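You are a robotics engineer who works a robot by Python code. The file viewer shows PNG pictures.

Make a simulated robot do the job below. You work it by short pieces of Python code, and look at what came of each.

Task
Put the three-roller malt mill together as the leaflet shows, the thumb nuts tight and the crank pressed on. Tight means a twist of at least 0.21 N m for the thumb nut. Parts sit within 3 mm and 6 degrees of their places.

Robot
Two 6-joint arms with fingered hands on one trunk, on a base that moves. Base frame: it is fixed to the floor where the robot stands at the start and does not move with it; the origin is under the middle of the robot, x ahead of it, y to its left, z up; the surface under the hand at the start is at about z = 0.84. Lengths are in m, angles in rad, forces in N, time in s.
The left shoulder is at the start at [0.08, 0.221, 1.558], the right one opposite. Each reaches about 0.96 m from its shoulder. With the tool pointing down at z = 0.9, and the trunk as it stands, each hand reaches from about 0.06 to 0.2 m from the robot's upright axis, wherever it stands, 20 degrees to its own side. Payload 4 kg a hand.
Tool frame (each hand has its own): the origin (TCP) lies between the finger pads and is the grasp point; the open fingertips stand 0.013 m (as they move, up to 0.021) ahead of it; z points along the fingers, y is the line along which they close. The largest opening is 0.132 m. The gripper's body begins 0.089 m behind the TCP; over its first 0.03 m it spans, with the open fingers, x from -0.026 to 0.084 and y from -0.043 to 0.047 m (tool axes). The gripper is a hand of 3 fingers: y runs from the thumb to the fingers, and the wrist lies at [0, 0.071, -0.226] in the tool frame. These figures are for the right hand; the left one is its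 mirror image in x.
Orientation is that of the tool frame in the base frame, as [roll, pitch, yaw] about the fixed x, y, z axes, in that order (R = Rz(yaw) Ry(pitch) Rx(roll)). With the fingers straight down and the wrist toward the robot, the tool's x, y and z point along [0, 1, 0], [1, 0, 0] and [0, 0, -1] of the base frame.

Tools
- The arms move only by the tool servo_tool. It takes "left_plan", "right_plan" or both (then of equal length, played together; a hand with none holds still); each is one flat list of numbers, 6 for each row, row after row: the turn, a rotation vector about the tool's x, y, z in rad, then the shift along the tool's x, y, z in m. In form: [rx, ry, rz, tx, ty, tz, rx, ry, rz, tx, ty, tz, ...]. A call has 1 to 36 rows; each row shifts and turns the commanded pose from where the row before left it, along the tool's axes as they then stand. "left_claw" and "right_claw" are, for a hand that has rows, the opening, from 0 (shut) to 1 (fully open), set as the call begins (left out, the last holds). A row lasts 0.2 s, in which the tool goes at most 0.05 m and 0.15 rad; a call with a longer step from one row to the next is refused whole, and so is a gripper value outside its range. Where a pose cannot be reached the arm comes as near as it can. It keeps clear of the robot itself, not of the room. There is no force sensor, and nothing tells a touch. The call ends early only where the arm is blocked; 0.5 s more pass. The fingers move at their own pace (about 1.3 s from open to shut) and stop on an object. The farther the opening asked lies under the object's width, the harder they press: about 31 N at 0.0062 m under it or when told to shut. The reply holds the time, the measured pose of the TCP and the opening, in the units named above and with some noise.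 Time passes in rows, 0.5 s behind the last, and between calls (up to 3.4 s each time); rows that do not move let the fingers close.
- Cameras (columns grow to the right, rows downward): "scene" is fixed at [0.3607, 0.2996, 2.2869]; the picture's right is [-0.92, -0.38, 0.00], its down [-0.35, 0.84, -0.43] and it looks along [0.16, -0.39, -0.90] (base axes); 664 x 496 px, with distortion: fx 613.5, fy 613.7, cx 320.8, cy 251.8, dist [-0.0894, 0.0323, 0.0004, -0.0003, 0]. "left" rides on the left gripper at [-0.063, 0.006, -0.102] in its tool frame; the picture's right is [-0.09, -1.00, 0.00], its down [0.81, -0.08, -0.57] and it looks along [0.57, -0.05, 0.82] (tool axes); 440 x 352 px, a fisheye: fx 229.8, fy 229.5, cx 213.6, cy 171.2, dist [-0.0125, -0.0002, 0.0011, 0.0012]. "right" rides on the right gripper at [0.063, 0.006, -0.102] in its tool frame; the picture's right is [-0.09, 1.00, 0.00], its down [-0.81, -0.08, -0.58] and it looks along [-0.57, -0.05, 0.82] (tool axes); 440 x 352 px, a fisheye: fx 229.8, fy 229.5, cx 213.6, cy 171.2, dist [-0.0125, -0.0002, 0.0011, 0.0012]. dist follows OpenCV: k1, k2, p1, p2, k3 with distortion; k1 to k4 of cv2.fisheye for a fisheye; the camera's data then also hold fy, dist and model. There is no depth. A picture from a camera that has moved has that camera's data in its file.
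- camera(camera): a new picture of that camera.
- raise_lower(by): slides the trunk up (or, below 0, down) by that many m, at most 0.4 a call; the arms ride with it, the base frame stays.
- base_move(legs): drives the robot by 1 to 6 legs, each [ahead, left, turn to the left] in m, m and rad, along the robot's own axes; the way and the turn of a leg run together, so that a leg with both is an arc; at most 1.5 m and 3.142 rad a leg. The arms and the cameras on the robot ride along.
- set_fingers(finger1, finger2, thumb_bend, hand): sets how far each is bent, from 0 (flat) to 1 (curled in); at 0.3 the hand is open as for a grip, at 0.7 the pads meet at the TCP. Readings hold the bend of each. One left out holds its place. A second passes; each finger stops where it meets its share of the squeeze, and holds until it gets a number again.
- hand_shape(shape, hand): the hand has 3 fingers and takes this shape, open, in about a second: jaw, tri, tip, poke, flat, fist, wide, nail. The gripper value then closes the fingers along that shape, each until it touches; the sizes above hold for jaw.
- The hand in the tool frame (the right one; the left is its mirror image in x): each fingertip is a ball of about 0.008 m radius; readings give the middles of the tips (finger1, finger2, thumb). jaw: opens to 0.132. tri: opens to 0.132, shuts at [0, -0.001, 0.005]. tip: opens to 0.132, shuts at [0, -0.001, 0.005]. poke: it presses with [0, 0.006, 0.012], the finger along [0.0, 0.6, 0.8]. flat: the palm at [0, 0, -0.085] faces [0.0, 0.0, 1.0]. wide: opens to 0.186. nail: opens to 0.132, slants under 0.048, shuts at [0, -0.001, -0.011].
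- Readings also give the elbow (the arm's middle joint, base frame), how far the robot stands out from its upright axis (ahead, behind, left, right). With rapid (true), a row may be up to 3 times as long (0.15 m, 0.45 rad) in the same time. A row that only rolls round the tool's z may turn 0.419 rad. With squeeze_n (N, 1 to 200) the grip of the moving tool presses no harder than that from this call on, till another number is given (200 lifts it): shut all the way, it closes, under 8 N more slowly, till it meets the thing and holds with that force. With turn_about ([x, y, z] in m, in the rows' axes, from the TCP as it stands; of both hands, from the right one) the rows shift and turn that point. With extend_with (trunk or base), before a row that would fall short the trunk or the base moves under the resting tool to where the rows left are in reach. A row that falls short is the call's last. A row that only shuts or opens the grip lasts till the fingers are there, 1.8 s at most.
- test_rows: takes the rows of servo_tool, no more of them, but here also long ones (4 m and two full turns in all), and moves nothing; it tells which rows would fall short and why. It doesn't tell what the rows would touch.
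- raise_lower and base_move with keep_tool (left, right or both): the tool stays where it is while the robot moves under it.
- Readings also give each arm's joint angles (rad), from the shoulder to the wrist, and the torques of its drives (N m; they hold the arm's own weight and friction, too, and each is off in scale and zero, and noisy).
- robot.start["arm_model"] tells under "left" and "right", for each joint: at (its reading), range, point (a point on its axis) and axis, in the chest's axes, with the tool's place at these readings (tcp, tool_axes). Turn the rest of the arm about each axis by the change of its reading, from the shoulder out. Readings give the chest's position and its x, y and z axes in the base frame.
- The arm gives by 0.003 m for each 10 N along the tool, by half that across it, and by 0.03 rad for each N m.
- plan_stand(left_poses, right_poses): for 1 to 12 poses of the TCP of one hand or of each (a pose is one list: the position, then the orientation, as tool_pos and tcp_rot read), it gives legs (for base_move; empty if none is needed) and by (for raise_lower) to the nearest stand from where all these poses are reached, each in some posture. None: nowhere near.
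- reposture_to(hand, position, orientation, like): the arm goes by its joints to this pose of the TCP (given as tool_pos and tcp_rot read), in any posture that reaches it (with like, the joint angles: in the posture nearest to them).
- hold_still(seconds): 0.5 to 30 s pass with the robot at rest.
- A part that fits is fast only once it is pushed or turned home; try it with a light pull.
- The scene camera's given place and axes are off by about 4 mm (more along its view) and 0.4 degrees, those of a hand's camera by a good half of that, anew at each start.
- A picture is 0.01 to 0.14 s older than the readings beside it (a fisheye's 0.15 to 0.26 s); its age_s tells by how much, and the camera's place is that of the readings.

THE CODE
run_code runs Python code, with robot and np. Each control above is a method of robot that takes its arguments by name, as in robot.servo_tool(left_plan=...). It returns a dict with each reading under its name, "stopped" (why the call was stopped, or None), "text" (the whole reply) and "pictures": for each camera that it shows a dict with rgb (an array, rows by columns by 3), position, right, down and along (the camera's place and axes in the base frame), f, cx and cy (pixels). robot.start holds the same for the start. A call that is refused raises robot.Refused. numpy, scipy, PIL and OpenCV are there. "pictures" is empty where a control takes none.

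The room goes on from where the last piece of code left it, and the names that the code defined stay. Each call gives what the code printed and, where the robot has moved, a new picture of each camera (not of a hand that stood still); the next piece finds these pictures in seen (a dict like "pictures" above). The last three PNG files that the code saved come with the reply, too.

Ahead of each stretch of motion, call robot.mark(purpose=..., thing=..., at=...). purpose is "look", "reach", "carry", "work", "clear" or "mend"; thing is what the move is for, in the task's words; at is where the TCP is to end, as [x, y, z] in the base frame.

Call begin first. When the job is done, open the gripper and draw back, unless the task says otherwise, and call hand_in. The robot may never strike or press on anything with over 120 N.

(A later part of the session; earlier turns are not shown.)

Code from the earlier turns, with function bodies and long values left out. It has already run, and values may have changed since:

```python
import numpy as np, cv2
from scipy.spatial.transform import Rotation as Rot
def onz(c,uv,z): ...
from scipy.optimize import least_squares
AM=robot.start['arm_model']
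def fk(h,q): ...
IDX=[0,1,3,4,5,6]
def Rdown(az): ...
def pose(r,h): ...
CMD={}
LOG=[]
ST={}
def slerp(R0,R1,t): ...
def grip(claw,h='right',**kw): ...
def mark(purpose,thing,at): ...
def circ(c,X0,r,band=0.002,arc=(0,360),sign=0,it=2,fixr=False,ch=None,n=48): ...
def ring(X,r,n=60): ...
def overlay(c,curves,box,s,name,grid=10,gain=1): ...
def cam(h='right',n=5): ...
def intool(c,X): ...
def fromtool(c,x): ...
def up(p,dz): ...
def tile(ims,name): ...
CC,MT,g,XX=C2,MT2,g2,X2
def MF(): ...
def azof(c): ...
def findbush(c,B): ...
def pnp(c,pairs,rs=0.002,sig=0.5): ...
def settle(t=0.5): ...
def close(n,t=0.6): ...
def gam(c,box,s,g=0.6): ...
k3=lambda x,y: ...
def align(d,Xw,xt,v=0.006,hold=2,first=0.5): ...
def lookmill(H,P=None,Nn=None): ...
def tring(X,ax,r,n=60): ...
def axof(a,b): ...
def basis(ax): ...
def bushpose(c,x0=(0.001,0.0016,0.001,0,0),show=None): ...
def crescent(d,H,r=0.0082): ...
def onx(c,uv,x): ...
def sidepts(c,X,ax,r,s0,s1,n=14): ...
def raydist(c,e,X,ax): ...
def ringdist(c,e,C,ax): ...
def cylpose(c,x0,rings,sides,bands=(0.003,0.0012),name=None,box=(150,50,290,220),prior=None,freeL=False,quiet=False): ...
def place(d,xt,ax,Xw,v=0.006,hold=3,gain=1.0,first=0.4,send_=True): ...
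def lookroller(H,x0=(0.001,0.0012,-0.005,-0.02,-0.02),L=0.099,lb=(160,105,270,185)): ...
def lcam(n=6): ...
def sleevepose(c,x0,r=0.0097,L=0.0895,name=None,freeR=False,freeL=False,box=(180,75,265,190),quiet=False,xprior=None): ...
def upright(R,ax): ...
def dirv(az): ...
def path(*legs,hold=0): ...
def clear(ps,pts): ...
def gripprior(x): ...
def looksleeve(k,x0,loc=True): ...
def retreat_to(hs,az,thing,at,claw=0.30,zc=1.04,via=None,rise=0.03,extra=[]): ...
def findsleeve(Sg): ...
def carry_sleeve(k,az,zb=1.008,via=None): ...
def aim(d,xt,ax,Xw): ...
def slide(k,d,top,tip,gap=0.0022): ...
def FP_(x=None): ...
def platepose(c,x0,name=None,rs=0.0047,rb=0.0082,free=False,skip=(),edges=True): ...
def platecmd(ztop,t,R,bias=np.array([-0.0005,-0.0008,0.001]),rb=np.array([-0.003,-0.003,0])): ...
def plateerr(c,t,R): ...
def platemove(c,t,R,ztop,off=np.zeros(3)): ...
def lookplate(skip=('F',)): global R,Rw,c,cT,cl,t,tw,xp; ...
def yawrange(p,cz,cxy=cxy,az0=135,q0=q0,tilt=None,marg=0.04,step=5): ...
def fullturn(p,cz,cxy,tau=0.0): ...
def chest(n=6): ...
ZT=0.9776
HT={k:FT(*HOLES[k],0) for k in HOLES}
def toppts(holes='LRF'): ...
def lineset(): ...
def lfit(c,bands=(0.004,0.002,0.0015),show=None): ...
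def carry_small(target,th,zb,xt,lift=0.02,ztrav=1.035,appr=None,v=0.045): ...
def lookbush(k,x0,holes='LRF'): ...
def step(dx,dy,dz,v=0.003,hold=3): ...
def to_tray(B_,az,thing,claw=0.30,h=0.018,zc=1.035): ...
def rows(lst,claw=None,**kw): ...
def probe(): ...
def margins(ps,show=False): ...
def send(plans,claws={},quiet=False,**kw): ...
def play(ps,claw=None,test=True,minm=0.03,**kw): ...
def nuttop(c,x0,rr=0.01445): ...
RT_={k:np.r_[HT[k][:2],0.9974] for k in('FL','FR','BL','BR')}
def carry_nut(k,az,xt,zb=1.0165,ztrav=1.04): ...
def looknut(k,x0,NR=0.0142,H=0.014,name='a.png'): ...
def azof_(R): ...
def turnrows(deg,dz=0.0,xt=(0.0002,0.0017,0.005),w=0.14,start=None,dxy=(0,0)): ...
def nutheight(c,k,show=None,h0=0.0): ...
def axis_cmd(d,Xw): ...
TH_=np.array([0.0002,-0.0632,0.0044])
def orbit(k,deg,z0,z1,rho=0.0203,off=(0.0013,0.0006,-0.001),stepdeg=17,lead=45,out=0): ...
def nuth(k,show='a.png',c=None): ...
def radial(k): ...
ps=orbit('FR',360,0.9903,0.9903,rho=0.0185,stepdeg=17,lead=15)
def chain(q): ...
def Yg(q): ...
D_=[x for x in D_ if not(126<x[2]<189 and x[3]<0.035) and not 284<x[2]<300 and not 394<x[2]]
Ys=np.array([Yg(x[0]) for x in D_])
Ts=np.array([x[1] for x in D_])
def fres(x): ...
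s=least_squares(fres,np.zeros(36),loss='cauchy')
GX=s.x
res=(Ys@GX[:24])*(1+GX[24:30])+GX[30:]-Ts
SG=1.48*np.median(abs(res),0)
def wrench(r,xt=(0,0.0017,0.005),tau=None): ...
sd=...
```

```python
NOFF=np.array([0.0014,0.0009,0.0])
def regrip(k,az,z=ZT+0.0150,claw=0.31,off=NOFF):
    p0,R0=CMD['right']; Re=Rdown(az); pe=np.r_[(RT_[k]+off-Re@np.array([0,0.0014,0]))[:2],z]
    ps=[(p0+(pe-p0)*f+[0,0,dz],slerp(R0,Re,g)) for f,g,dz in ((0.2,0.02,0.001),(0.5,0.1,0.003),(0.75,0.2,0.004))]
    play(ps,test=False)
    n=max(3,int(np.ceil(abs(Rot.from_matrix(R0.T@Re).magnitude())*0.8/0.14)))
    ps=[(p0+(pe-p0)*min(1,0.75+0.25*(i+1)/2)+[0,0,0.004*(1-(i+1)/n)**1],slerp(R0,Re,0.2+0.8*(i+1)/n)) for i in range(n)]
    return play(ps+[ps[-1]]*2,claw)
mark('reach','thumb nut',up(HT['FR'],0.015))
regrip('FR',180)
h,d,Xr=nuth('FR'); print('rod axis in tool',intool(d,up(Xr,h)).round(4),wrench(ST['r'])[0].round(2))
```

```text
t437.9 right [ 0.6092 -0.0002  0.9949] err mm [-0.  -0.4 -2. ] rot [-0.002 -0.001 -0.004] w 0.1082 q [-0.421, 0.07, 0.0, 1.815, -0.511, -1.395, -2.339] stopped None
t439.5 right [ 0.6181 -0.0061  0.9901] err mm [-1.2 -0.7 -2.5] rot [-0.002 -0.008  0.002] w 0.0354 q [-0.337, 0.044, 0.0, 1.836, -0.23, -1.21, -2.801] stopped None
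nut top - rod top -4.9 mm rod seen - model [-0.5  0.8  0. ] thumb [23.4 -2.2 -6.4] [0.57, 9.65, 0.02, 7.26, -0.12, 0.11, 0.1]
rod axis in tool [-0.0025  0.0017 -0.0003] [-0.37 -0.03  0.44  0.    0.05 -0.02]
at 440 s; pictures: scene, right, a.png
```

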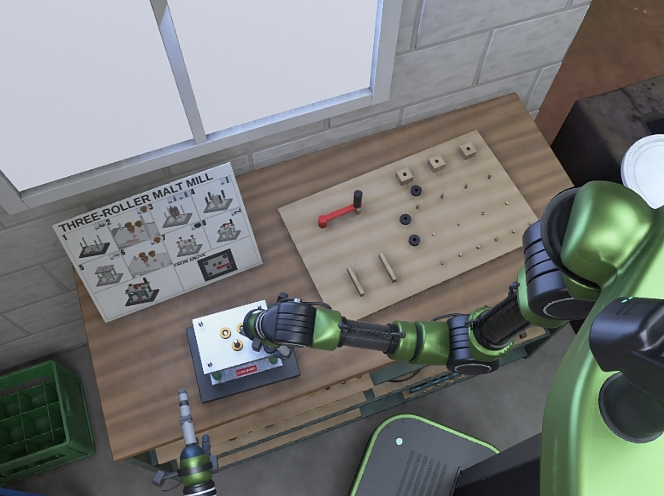

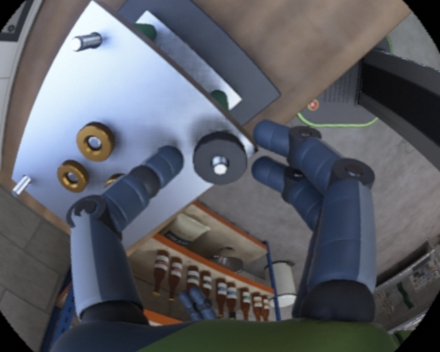

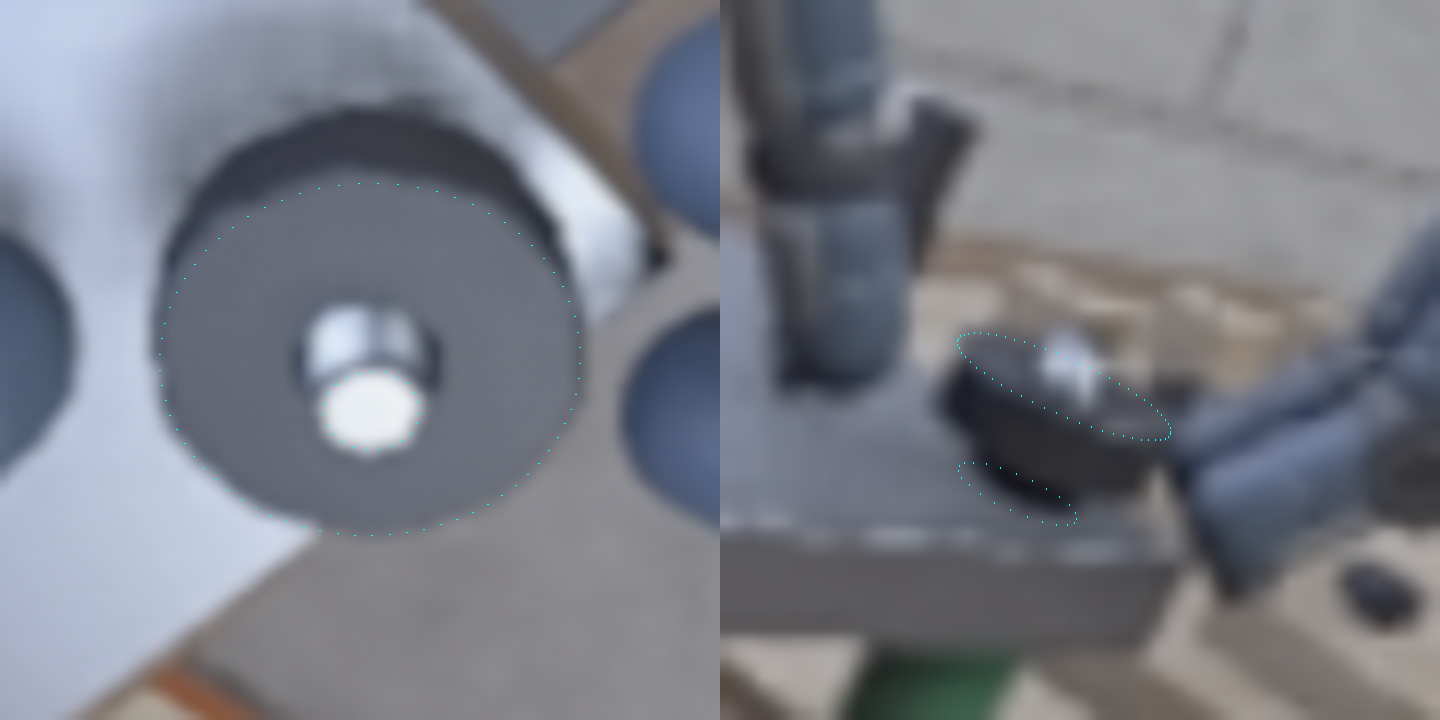

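```python
rows([(0,1.2,0.7),(0,2.1,1.2),(0,2.1,1.2)])
r=close(22); print(wrench(r)[0].round(2))
def nutang(c):
    "phase of the nut's twelve corners in the picture, deg, and the picture"
    return gam(c,(180,115,260,195),6,0.7)
pics=[nutang(cam('right',6))]
mark('work','thumb nut',up(HT['FR'],0.015))
def twist(deg,dz=0.0):
    ps=turnrows(deg,dz,xt=(0.0,0.0014,0.005),w=0.12); assert margins(ps)>0.03
    r=send({'right':ps+[ps[-1]]*2},quiet=True); p,Rr=pose(r,'right')
    print('az %.0f'%azof_(CMD['right'][1]),'lag deg %.2f'%np.degrees(Rot.from_matrix(Rr@CMD['right'][1].T).as_rotvec()[2]),'err',((p-CMD['right'][0])*1000).round(1),'wrench',wrench(r)[0].round(2),r['right_fingertips'])
    c=cam('right',6); pics.append(nutang(c)); return c
c=twist(25); tile(pics,'a.png')
```

```text
t440.8 right [ 0.6183 -0.0029  0.9923] err mm [-1.   0.4 -1.5] rot [-0.002 -0.006 -0.   ] w 0.0405 q [-0.344, 0.045, 0.0, 1.836, -0.236, -1.215, -2.794] stopped None
w 0.0217 [[0.0119, 0.0202, 0.0048], [-0.0116, 0.018, 0.0046], [0.0005, -0.0195, 0.0043]]
[-0.19 -0.94  1.77  0.04 -0.02  0.04]
az 155 lag deg 0.29 err [ 0.7 -0.4 -1.6] wrench [ 0.01 -1.49  1.75 -0.05  0.02 -0.11] [[0.0123, 0.019, 0.0055], [-0.0114, 0.017, 0.005], [0.0005, -0.0195, 0.0043]]
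at 445 s; pictures: scene, right, a.png
```

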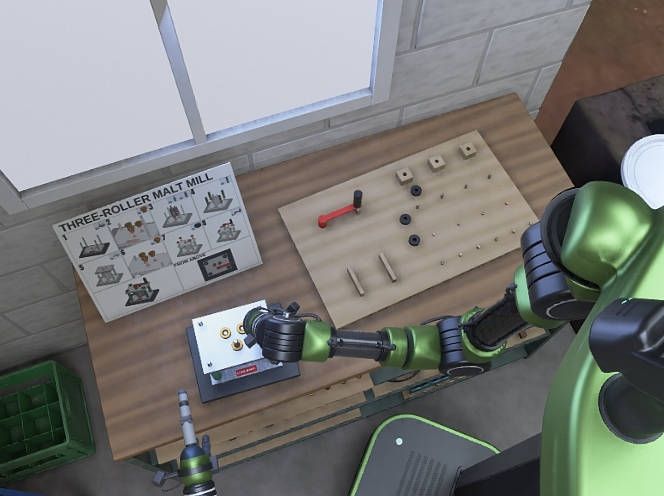

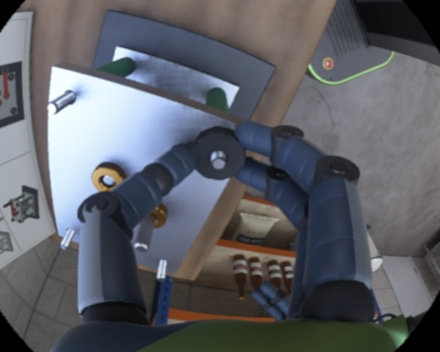

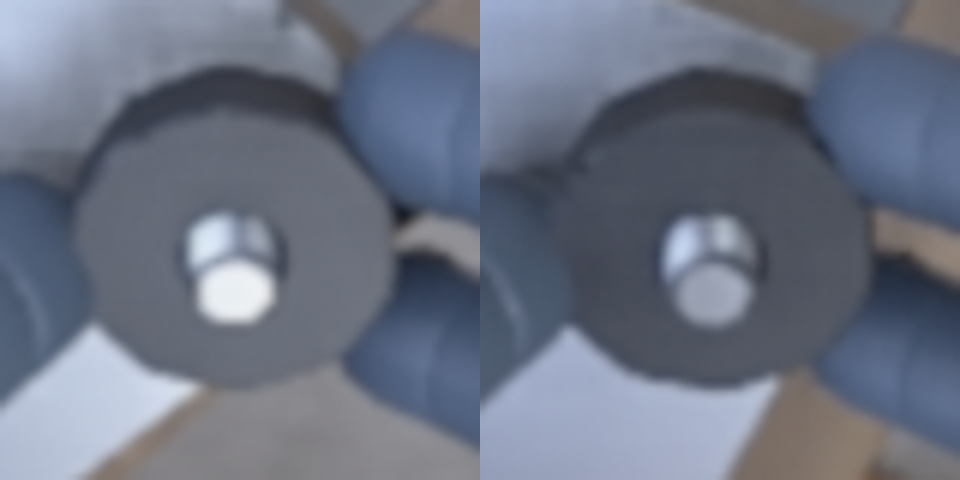

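```python
c=twist(27,-0.0003); W=wrench(ST['r'])[0]
if W[5]>-0.4: c=twist(27,-0.0002)
tile(pics,'a.png')
```

```text
az 128 lag deg 0.08 err [ 0.8 -1.5 -1.8] wrench [-0.23  0.08 -1.13  0.02  0.05 -0.15] [[0.0123, 0.019, 0.0055], [-0.0114, 0.017, 0.005], [0.0002, -0.0184, 0.0029]]
az 101 lag deg 0.32 err [ 1.9 -1.7 -1.8] wrench [-3.23  0.8   0.75  0.02  0.03 -0.24] [[0.0123, 0.019, 0.0055], [-0.0114, 0.017, 0.005], [0.0002, -0.0184, 0.0029]]
at 448 s; pictures: scene, right, a.png
```

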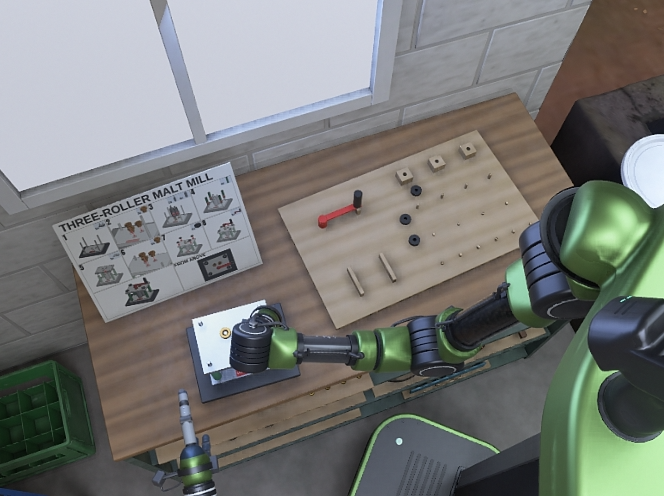

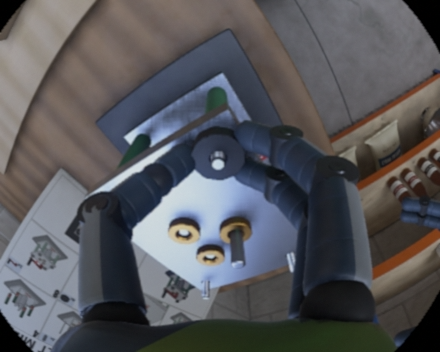

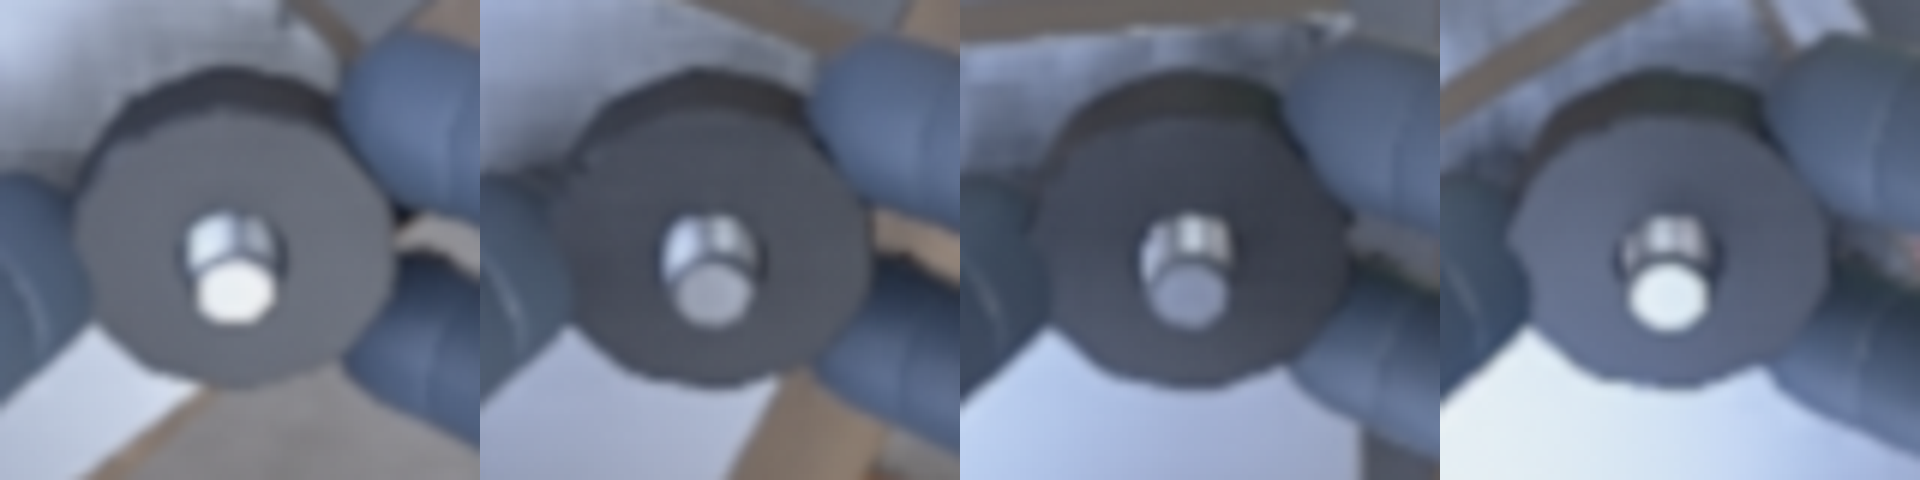

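```python
def rewind(az,claw=0.25,n=22,dz=0.0,dxy=(0,0)):
    p,Rc=CMD['right']; deg=azof_(Rc)-az
    deg=(deg+180)%360-180
    ps=[(up(p,0.0005),Rc)]+turnrows(deg,dz-0.0005,xt=(0.0,0.0014,0.005),w=0.147,start=(up(p,0.0005),Rc),dxy=dxy)
    assert margins(ps)>0.03
    send({'right':ps},{'right':claw},quiet=True); r=grip(0.0,squeeze_n=n,quiet=True); r=settle(0.5); print('regrip',r['right_grip_width'],wrench(r)[0].round(2))
rewind(170,dxy=(0,-0.0005))
pics=[nutang(cam('right',6))]
for i in range(3):
    c=twist(22); W=wrench(ST['r'])[0]
    if W[5]<-0.42: break
tile(pics,'a.png')
```

```text
regrip 0.0233 [ 2.23  0.71  1.68 -0.01  0.02  0.05]
az 148 lag deg 0.30 err [-1.3 -3.4 -2.6] wrench [ 2.97  6.67  0.1  -0.04  0.04 -0.22] [[0.0119, 0.015, 0.0042], [-0.0123, 0.019, 0.0055], [-0.0002, -0.0167, 0.0021]]
az 126 lag deg 0.99 err [-3.4 -5.  -2.2] wrench [ 7.43  7.04 -0.02 -0.01  0.05 -0.49] [[0.0112, 0.0137, 0.0042], [-0.0112, 0.0199, 0.0053], [-0.0002, -0.0167, 0.0021]]
at 456 s; pictures: scene, right, a.png
```

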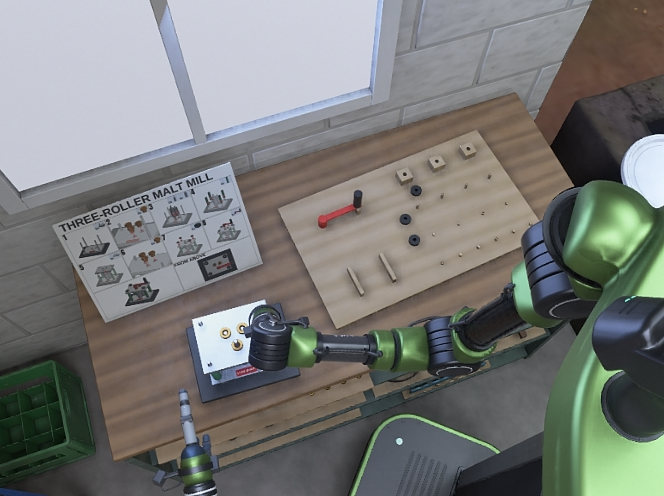

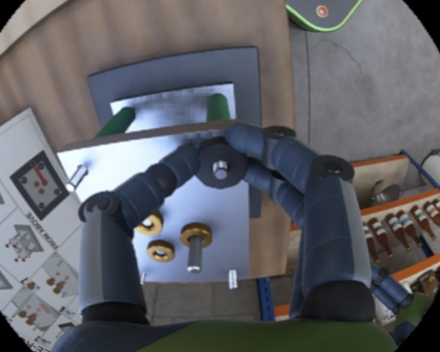

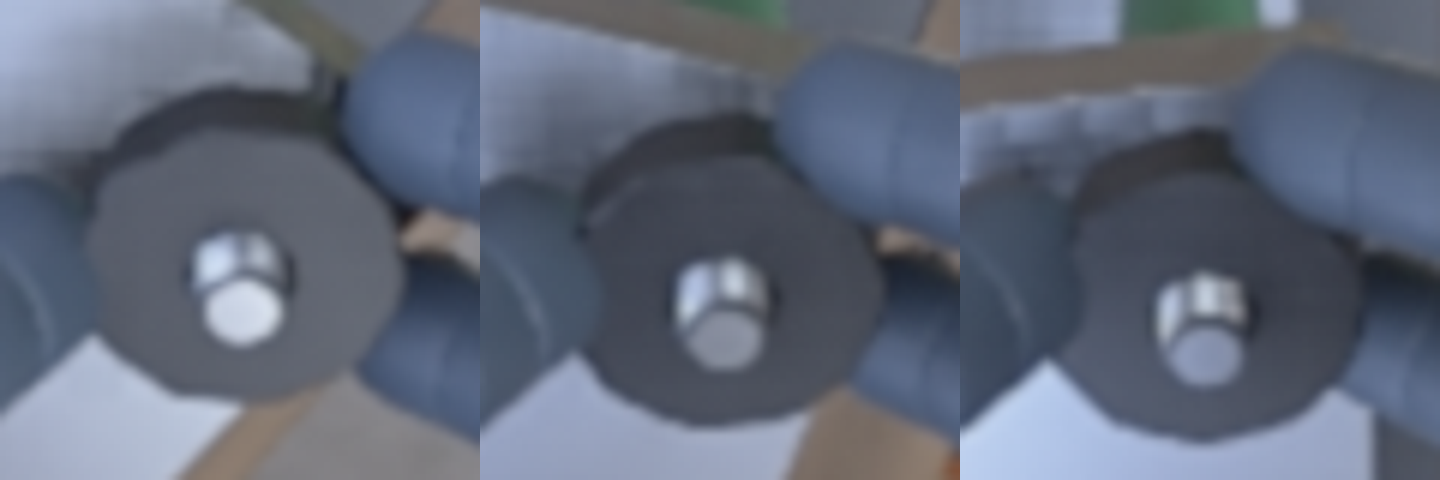

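```python
mark('clear','thumb nut',up(CMD['right'][0],0.045))
p,Rc=CMD['right']
grip(0.32,squeeze_n=12)
h,d,Xr=nuth('FR','b.png'); print(wrench(ST['r'])[0].round(2))
NN={k:onz(CC['S'],uv,z) for k,uv,z in (('n2',(405.3,219),0.869),('n3',(414.2,240),0.869),('n4',(416,190),0.869),('blk1',(404,174.5),0.88),('blk2',(436,160.5),0.88),('n1',(312.5,245),0.869))}; print(NN)
N3=np.array([0.412,-0.433,0.869])
ps=to_tray(N3,105,'thumb nut',zc=1.03); print(len(ps),margins(ps))
play(ps,0.33)
c=cam('right',8); gam(c,(120,60,320,220),5,0.7).save('a.png')
```

```text
t457.3 right [ 0.6183 -0.0057  0.9923] err mm [-0.4 -0.8 -1. ] rot [-0.002 -0.002  0.003] w 0.0421 q [-0.44, 0.171, 0.0, 1.681, -0.689, -1.665, -1.899] stopped None
nut top - rod top -6.3 mm rod seen - model [-0.1  0.6  0. ] thumb [ 17.6 -24.6  -7.8] [0.84, 11.1, 0.58, 5.86, -0.44, -0.1, 0.08]
[ 0.6  -0.53 -2.32 -0.01  0.05 -0.01]
{'n2': array([ 0.4514, -0.4813,  0.869 ]), 'n3': array([ 0.4102, -0.4318,  0.869 ]), 'n4': array([ 0.4532, -0.5759,  0.869 ]), 'blk1': array([ 0.4979, -0.603 ,  0.88  ]), 'blk2': array([ 0.4312, -0.679 ,  0.88  ]), 'n1': array([ 0.6475, -0.3199,  0.869 ])}
20 0.2775215048872739
t462.2 right [ 0.4099 -0.4356  0.8861] err mm [-1.1 -2.6  0.1] rot [-0.005  0.001  0.004] w 0.0429 q [0.815, -0.171, 0.0, 1.752, -0.375, -0.972, -2.539] stopped None
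at 462 s; pictures: scene, right, b.png, a.png
```

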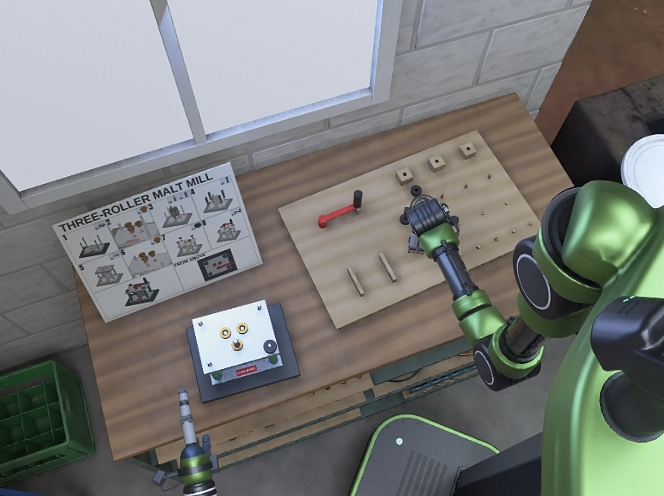

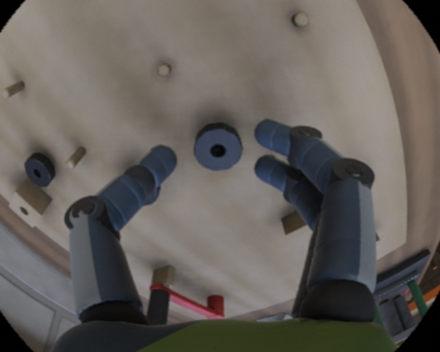

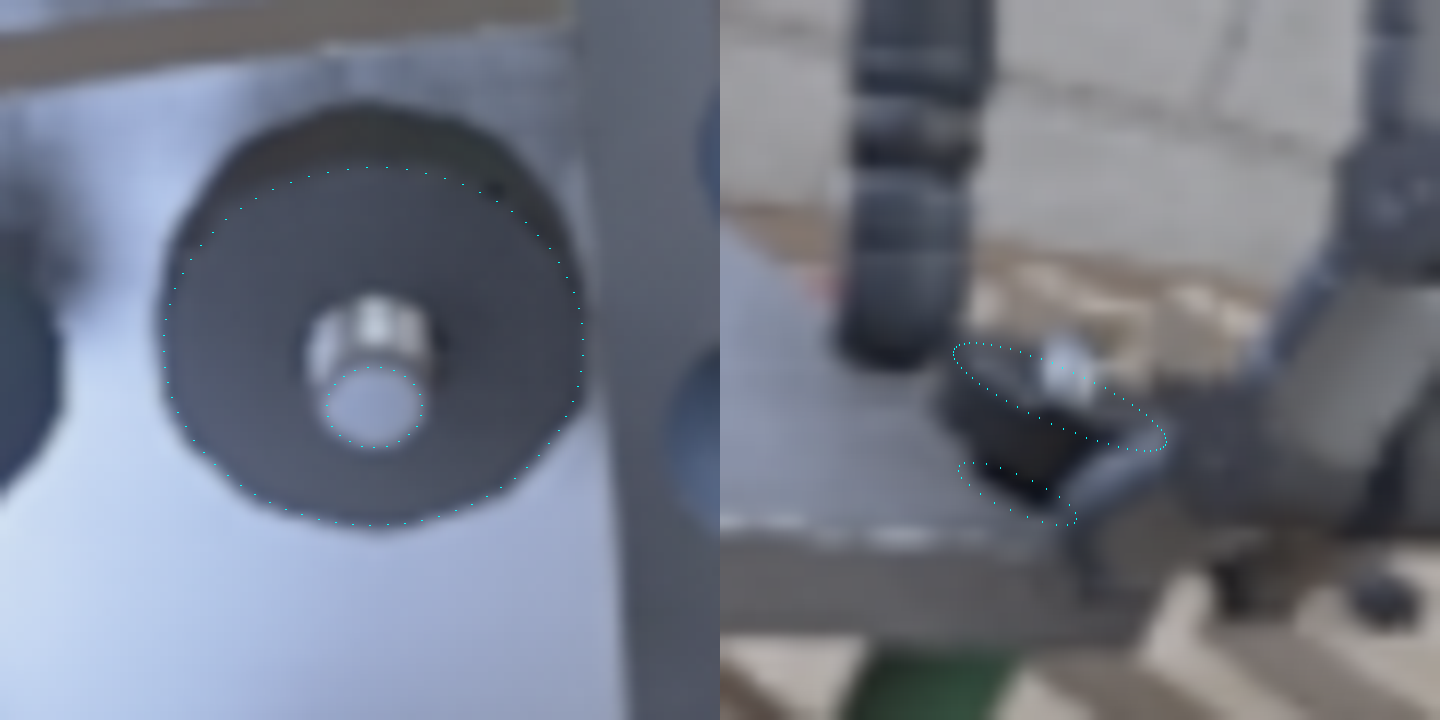

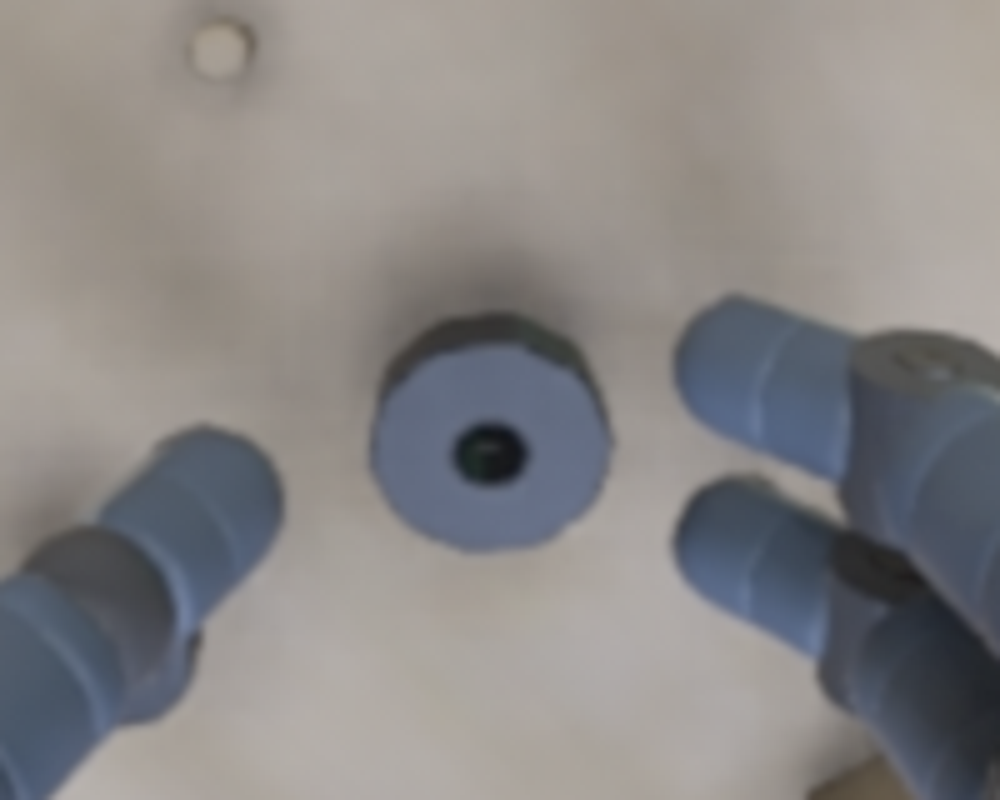

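```python
def picknut(c,uv,az,k):
    X=onz(c,uv,0.869); X2,r2,e2=circ(c,X,0.0045,band=0.0025,sign=1,it=3); X1,r1,e1=circ(c,X2,0.0146,band=0.002,ch=(1,0,-1)); print(X2,r2,X1,r1)
    assert np.linalg.norm(X1-X2)<0.0012
    X=(X1+X2)/2; p=CMD['right'][0]; dp=X-fromtool(c,[0.0002,0.0014,0.0018]); print(dp)
    play(path(([(p+dp*[1,1,0.25],None),(p+dp,None)],0.008,0.002),hold=1))
    r=close(14); c=cam('right',8); Xb,rb,cT=nuttop(c,(0.0003,0.0017,0.0005)); print('in hand',Xb,rb,wrench(r)[0].round(1))
    overlay(dict(cT,rgb=255*(c['rgb']/255)**0.6),[ring(Xb,0.0142),ring(Xb,rb,24)],(170,110,270,200),8,'a.png',0)
    ps=carry_nut(k,az,Xb); print(len(ps),margins(ps)); return Xb,ps
xn,ps=picknut(c,(217.5,150.5),150,'BR')
```

```text
[ 0.4137 -0.4329  0.869 ] 0.004529942368905539 [ 0.4134 -0.4329  0.869 ] 0.014458007923605635
[ 0.0043  0.0003 -0.0153]
t463.5 right [ 0.4164 -0.4348  0.8719] err mm [ 1.1 -2.1  1.2] rot [-0.005  0.001  0.004] w 0.0429 q [0.803, -0.155, 0.0, 1.693, -0.394, -0.935, -2.506] stopped None
w 0.0223 [[0.0114, 0.0198, 0.0054], [-0.0115, 0.0158, 0.0049], [0.0001, -0.0193, 0.0027]]
in hand [0.002  0.0008 0.0005] 0.004639562787025855 [ 0.  -0.6 -0.7  0.  -0.   0. ]
24 0.42418342557773325
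at 466 s; pictures: scene, right, a.png
```

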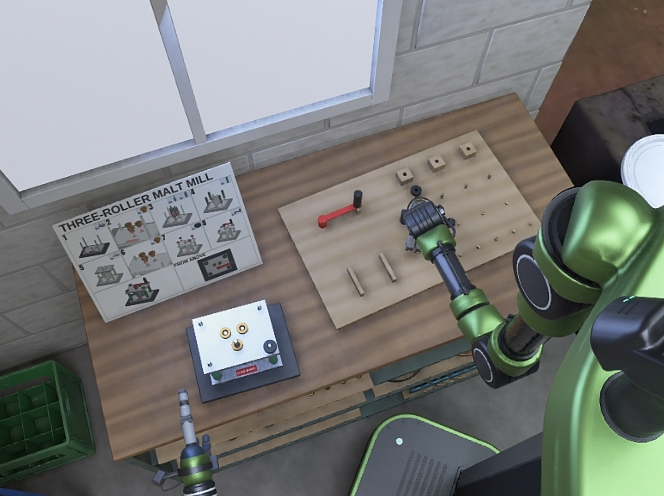

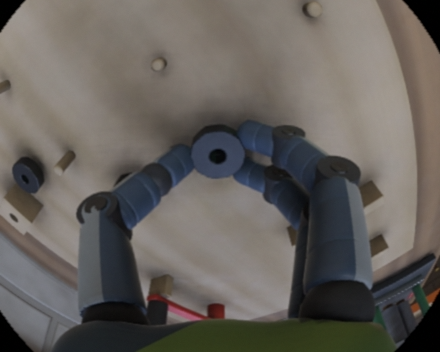

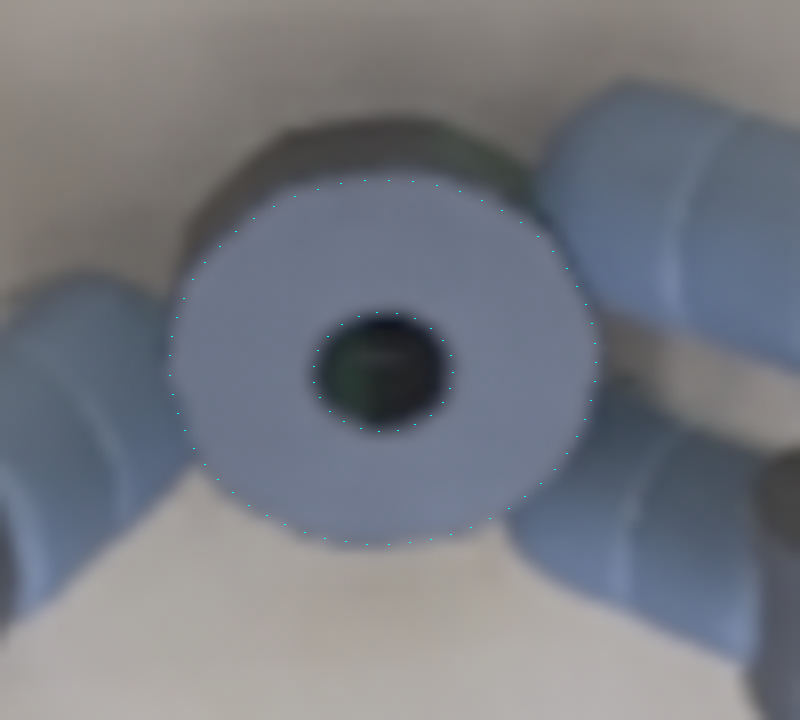

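```python
mark('carry','thumb nut',up(HT['BR'],0.02)); play(ps)
d,xn=looknut('BR',xn)
```

```text
t470.6 right [ 0.6806 -0.0789  1.0166] err mm [ 0.8  0.3 -0.4] rot [-0.003 -0.003 -0.005] w 0.0212 q [-0.208, 0.211, 0.0, 1.702, -0.457, -1.37, -2.445] stopped None
localize: n 30 shift mm [-2.8 -0.2 -0.1] rot [-0.0011 -0.001  -0.0012] bias px -0.07 res 0.08 true-cmd mm [-1.5 -0.2 -1.3] rot [-0.005 -0.005 -0.006]
nut top in tool [0.0021 0.0004 0.0005] bore r 0.0042  top - rod top mm [ 0.3  0.4 17.8] rod in tool [0.0025 0.0006 0.0183]
at 471 s; pictures: scene, right, a.png
```

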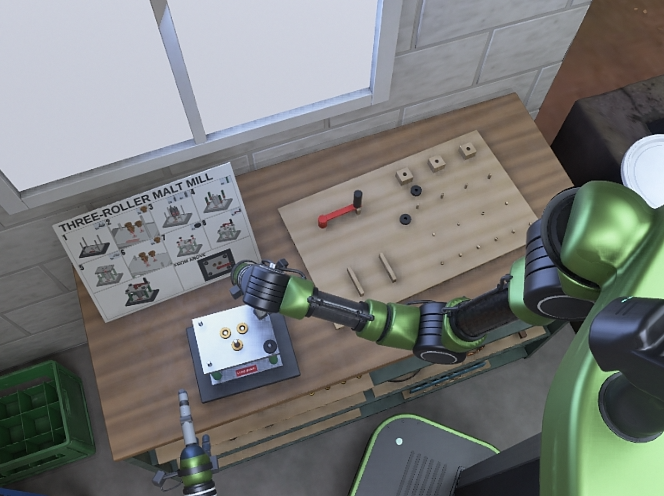

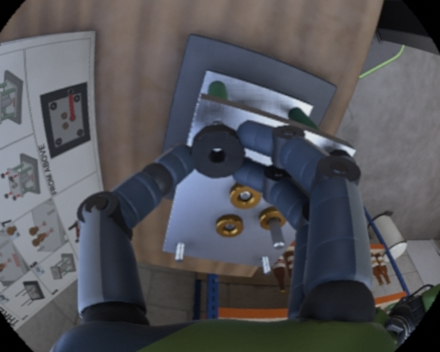

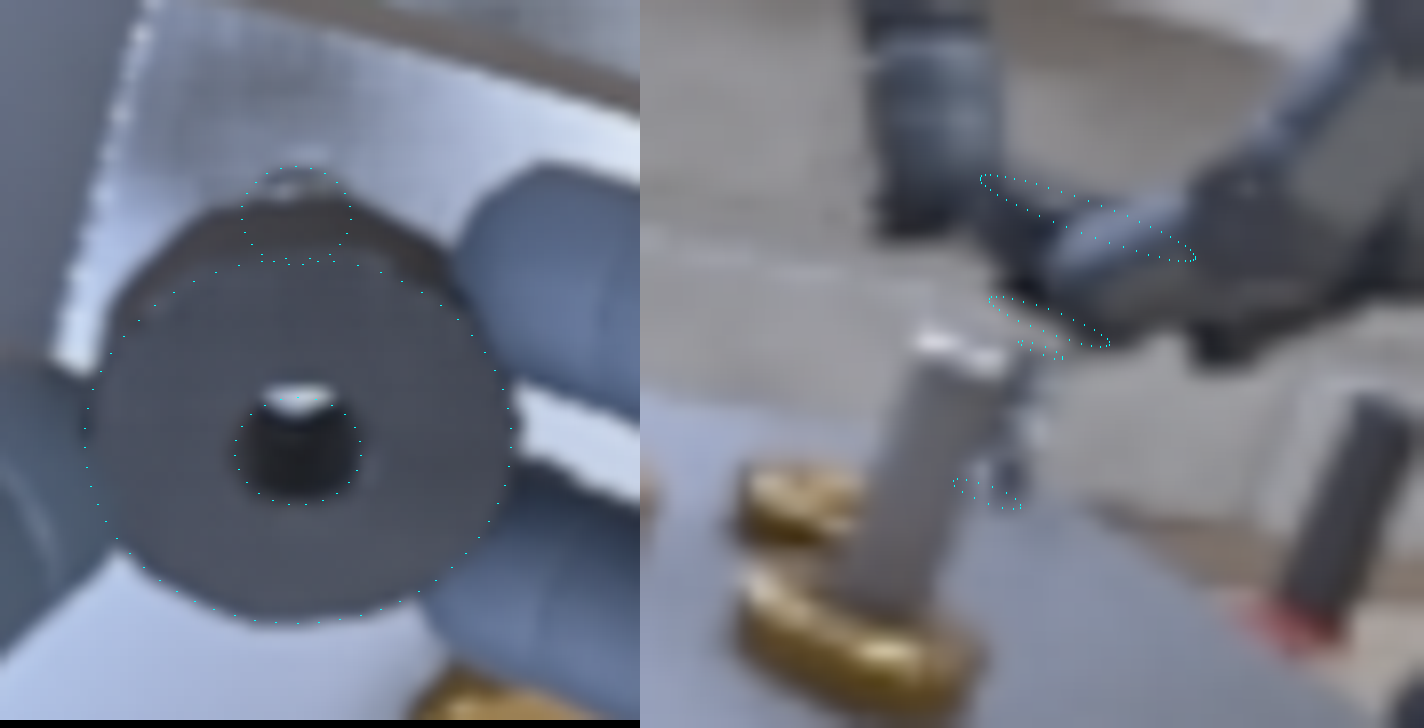

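```python
def status():
    r=ST['r']; p,Rr=pose(r,'right'); W=wrench(r)[0]
    print('az %.0f'%azof_(CMD['right'][1]),'tcp z %.4f'%p[2],'err',((p-CMD['right'][0])*1000).round(1),'lag %.2f'%np.degrees(Rot.from_matrix(Rr@CMD['right'][1].T).as_rotvec()[2]),'wrench',W.round(2)); return W
rows([(0,0,-1.5),(0,0,-3.2),(0,0,-4.6),(0,0,-5.8),(0,0,-6.8),(0,0,-6.8),(0,0,-6.8)],quiet=True); W=status()
d,xn2=looknut('BR',xn)
```

```text
az 150 tcp z 1.0111 err [ 0.2 -0.1  0.9] lag -0.26 wrench [ 1.07 -0.68 -4.47 -0.07  0.05 -0.01]
localize: n 28 shift mm [-2.5 -0.8 -0.4] rot [-0.0014 -0.0013 -0.0029] bias px 0.02 res 0.10 true-cmd mm [-2.4 -0.5  0.5] rot [-0.005 -0.005 -0.007]
nut top in tool [0.0019 0.     0.0005] bore r 0.0044  top - rod top mm [-0.2 -0.1 12.8] rod in tool [ 0.0017 -0.      0.0133]
at 472 s; pictures: scene, right, a.png
```

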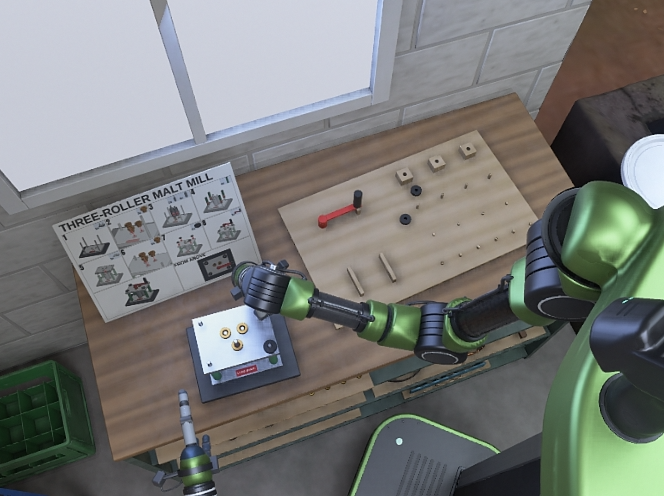

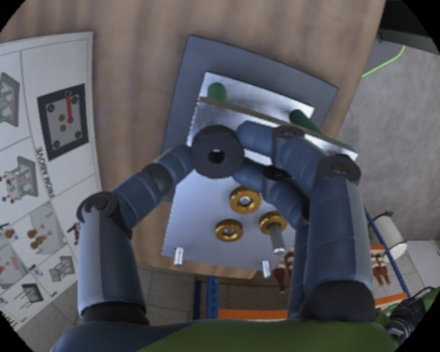

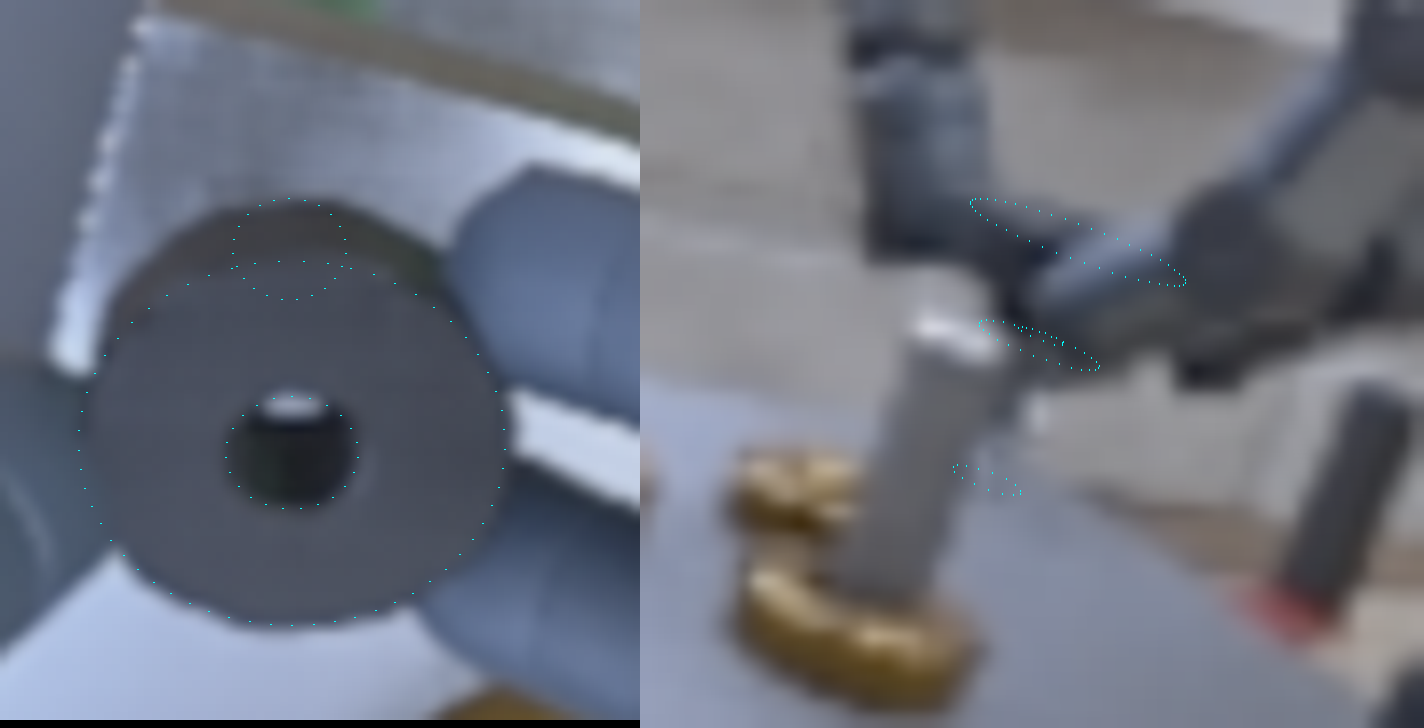

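```python
def seek(deg,xt,rad=0.0011,n=9,dz=-0.0004,a0=0):
    p0,R0=CMD['right']; xt=np.array(xt); C=p0+R0@xt; ps=[]
    for i in range(1,n+2):
        f=min(1,i/n); Rr=Rot.from_rotvec([0,0,-np.radians(deg)*f]).as_matrix()@R0; a=np.radians(a0)+2*np.pi*(i-1)/(n-1)
        o=rad*np.array([np.cos(a),np.sin(a),0])*(i<=n)
        ps.append((C+o+[0,0,dz*f]-Rr@xt,Rr))
    return ps+[ps[-1]]*2
ps=seek(-20,(0.0023,0.0004,0.005)); play(ps,quiet=True); W=status()
d,xn2=looknut('BR',xn)
```

```text
az 170 tcp z 1.0105 err [-0.3  1.2  0.7] lag 0.02 wrench [ 1.22 -1.52  0.67  0.06  0.07  0.02]
localize: n 25 shift mm [-1.9 -0.9  0.2] rot [ 0.0002 -0.0002 -0.0035] bias px 0.03 res 0.17 true-cmd mm [-1.8 -0.5  0.6] rot [-0.003  0.    -0.003]
nut top in tool [0.0021 0.0005 0.0005] bore r 0.0045  top - rod top mm [-0.2 -0.  12.5] rod in tool [0.002  0.0003 0.013 ]
at 475 s; pictures: scene, right, a.png
```

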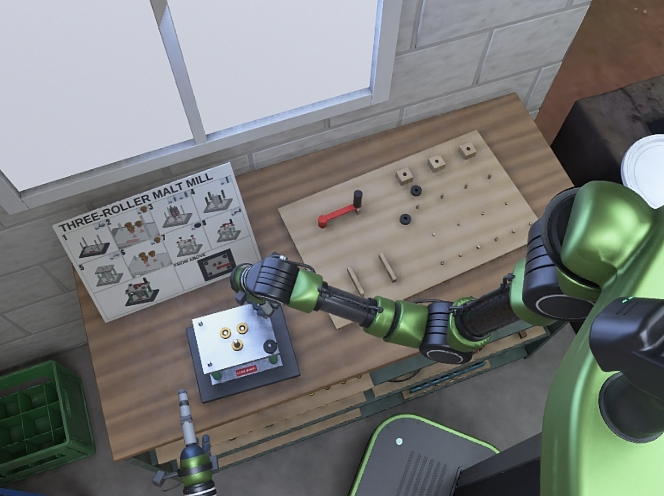

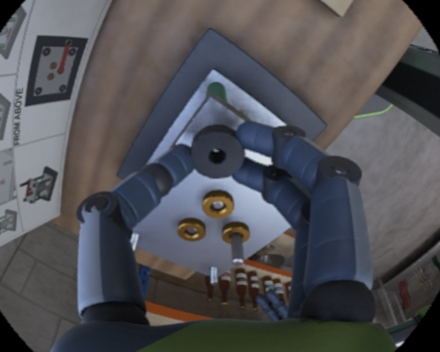

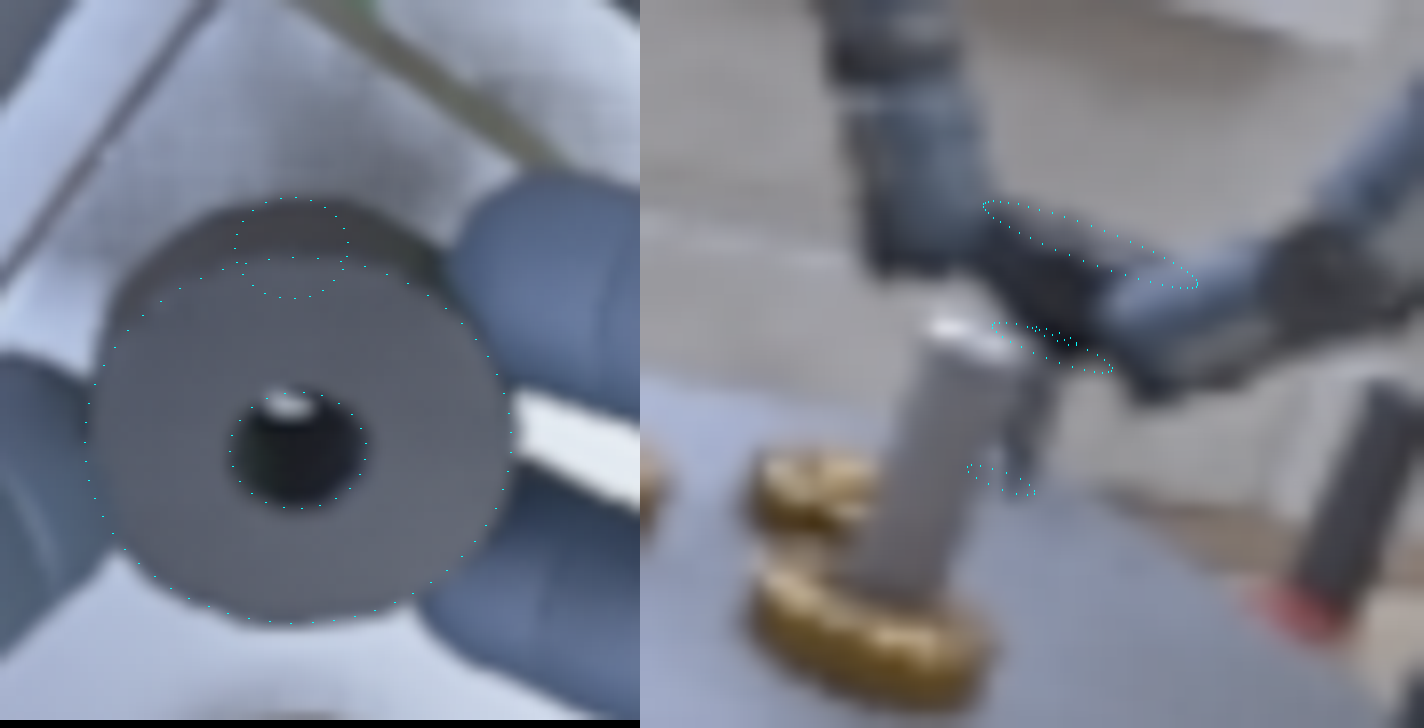

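```python
def lower_until(total,first=3.0,lim=3.0):
    done=0
    for dz in (first,total-first):
        n=max(2,int(np.ceil(dz/2.2)))
        rows([(0,0,-dz*(i+1)/n) for i in range(n)]+[(0,0,-dz)]*2,quiet=True); W=status(); done+=dz
        if W[2]<-lim: break
    return W,done
W,done=lower_until(15.0)
d,xn2=looknut('BR',xn)
```

```text
az 170 tcp z 1.0075 err [0.4 1.1 0.7] lag 0.02 wrench [ 2.49 -2.37 -2.03 -0.02 -0.    0.01]
az 170 tcp z 0.9959 err [1.2 1.2 1.1] lag 0.02 wrench [ 1.79 -2.42 -2.73 -0.04 -0.   -0.01]
localize: n 24 shift mm [-2.5 -0.5  0.5] rot [-0.0001  0.0004 -0.0001] bias px 0.00 res 0.18 true-cmd mm [-2.3 -0.1  2. ] rot [-0.004  0.001  0.   ]
nut top in tool [0.001  0.0007 0.0005] bore r 0.0047  top - rod top mm [-0.6  1.6 -1.1] rod in tool [ 0.0024 -0.0002 -0.0006]
at 477 s; pictures: scene, right, a.png
```

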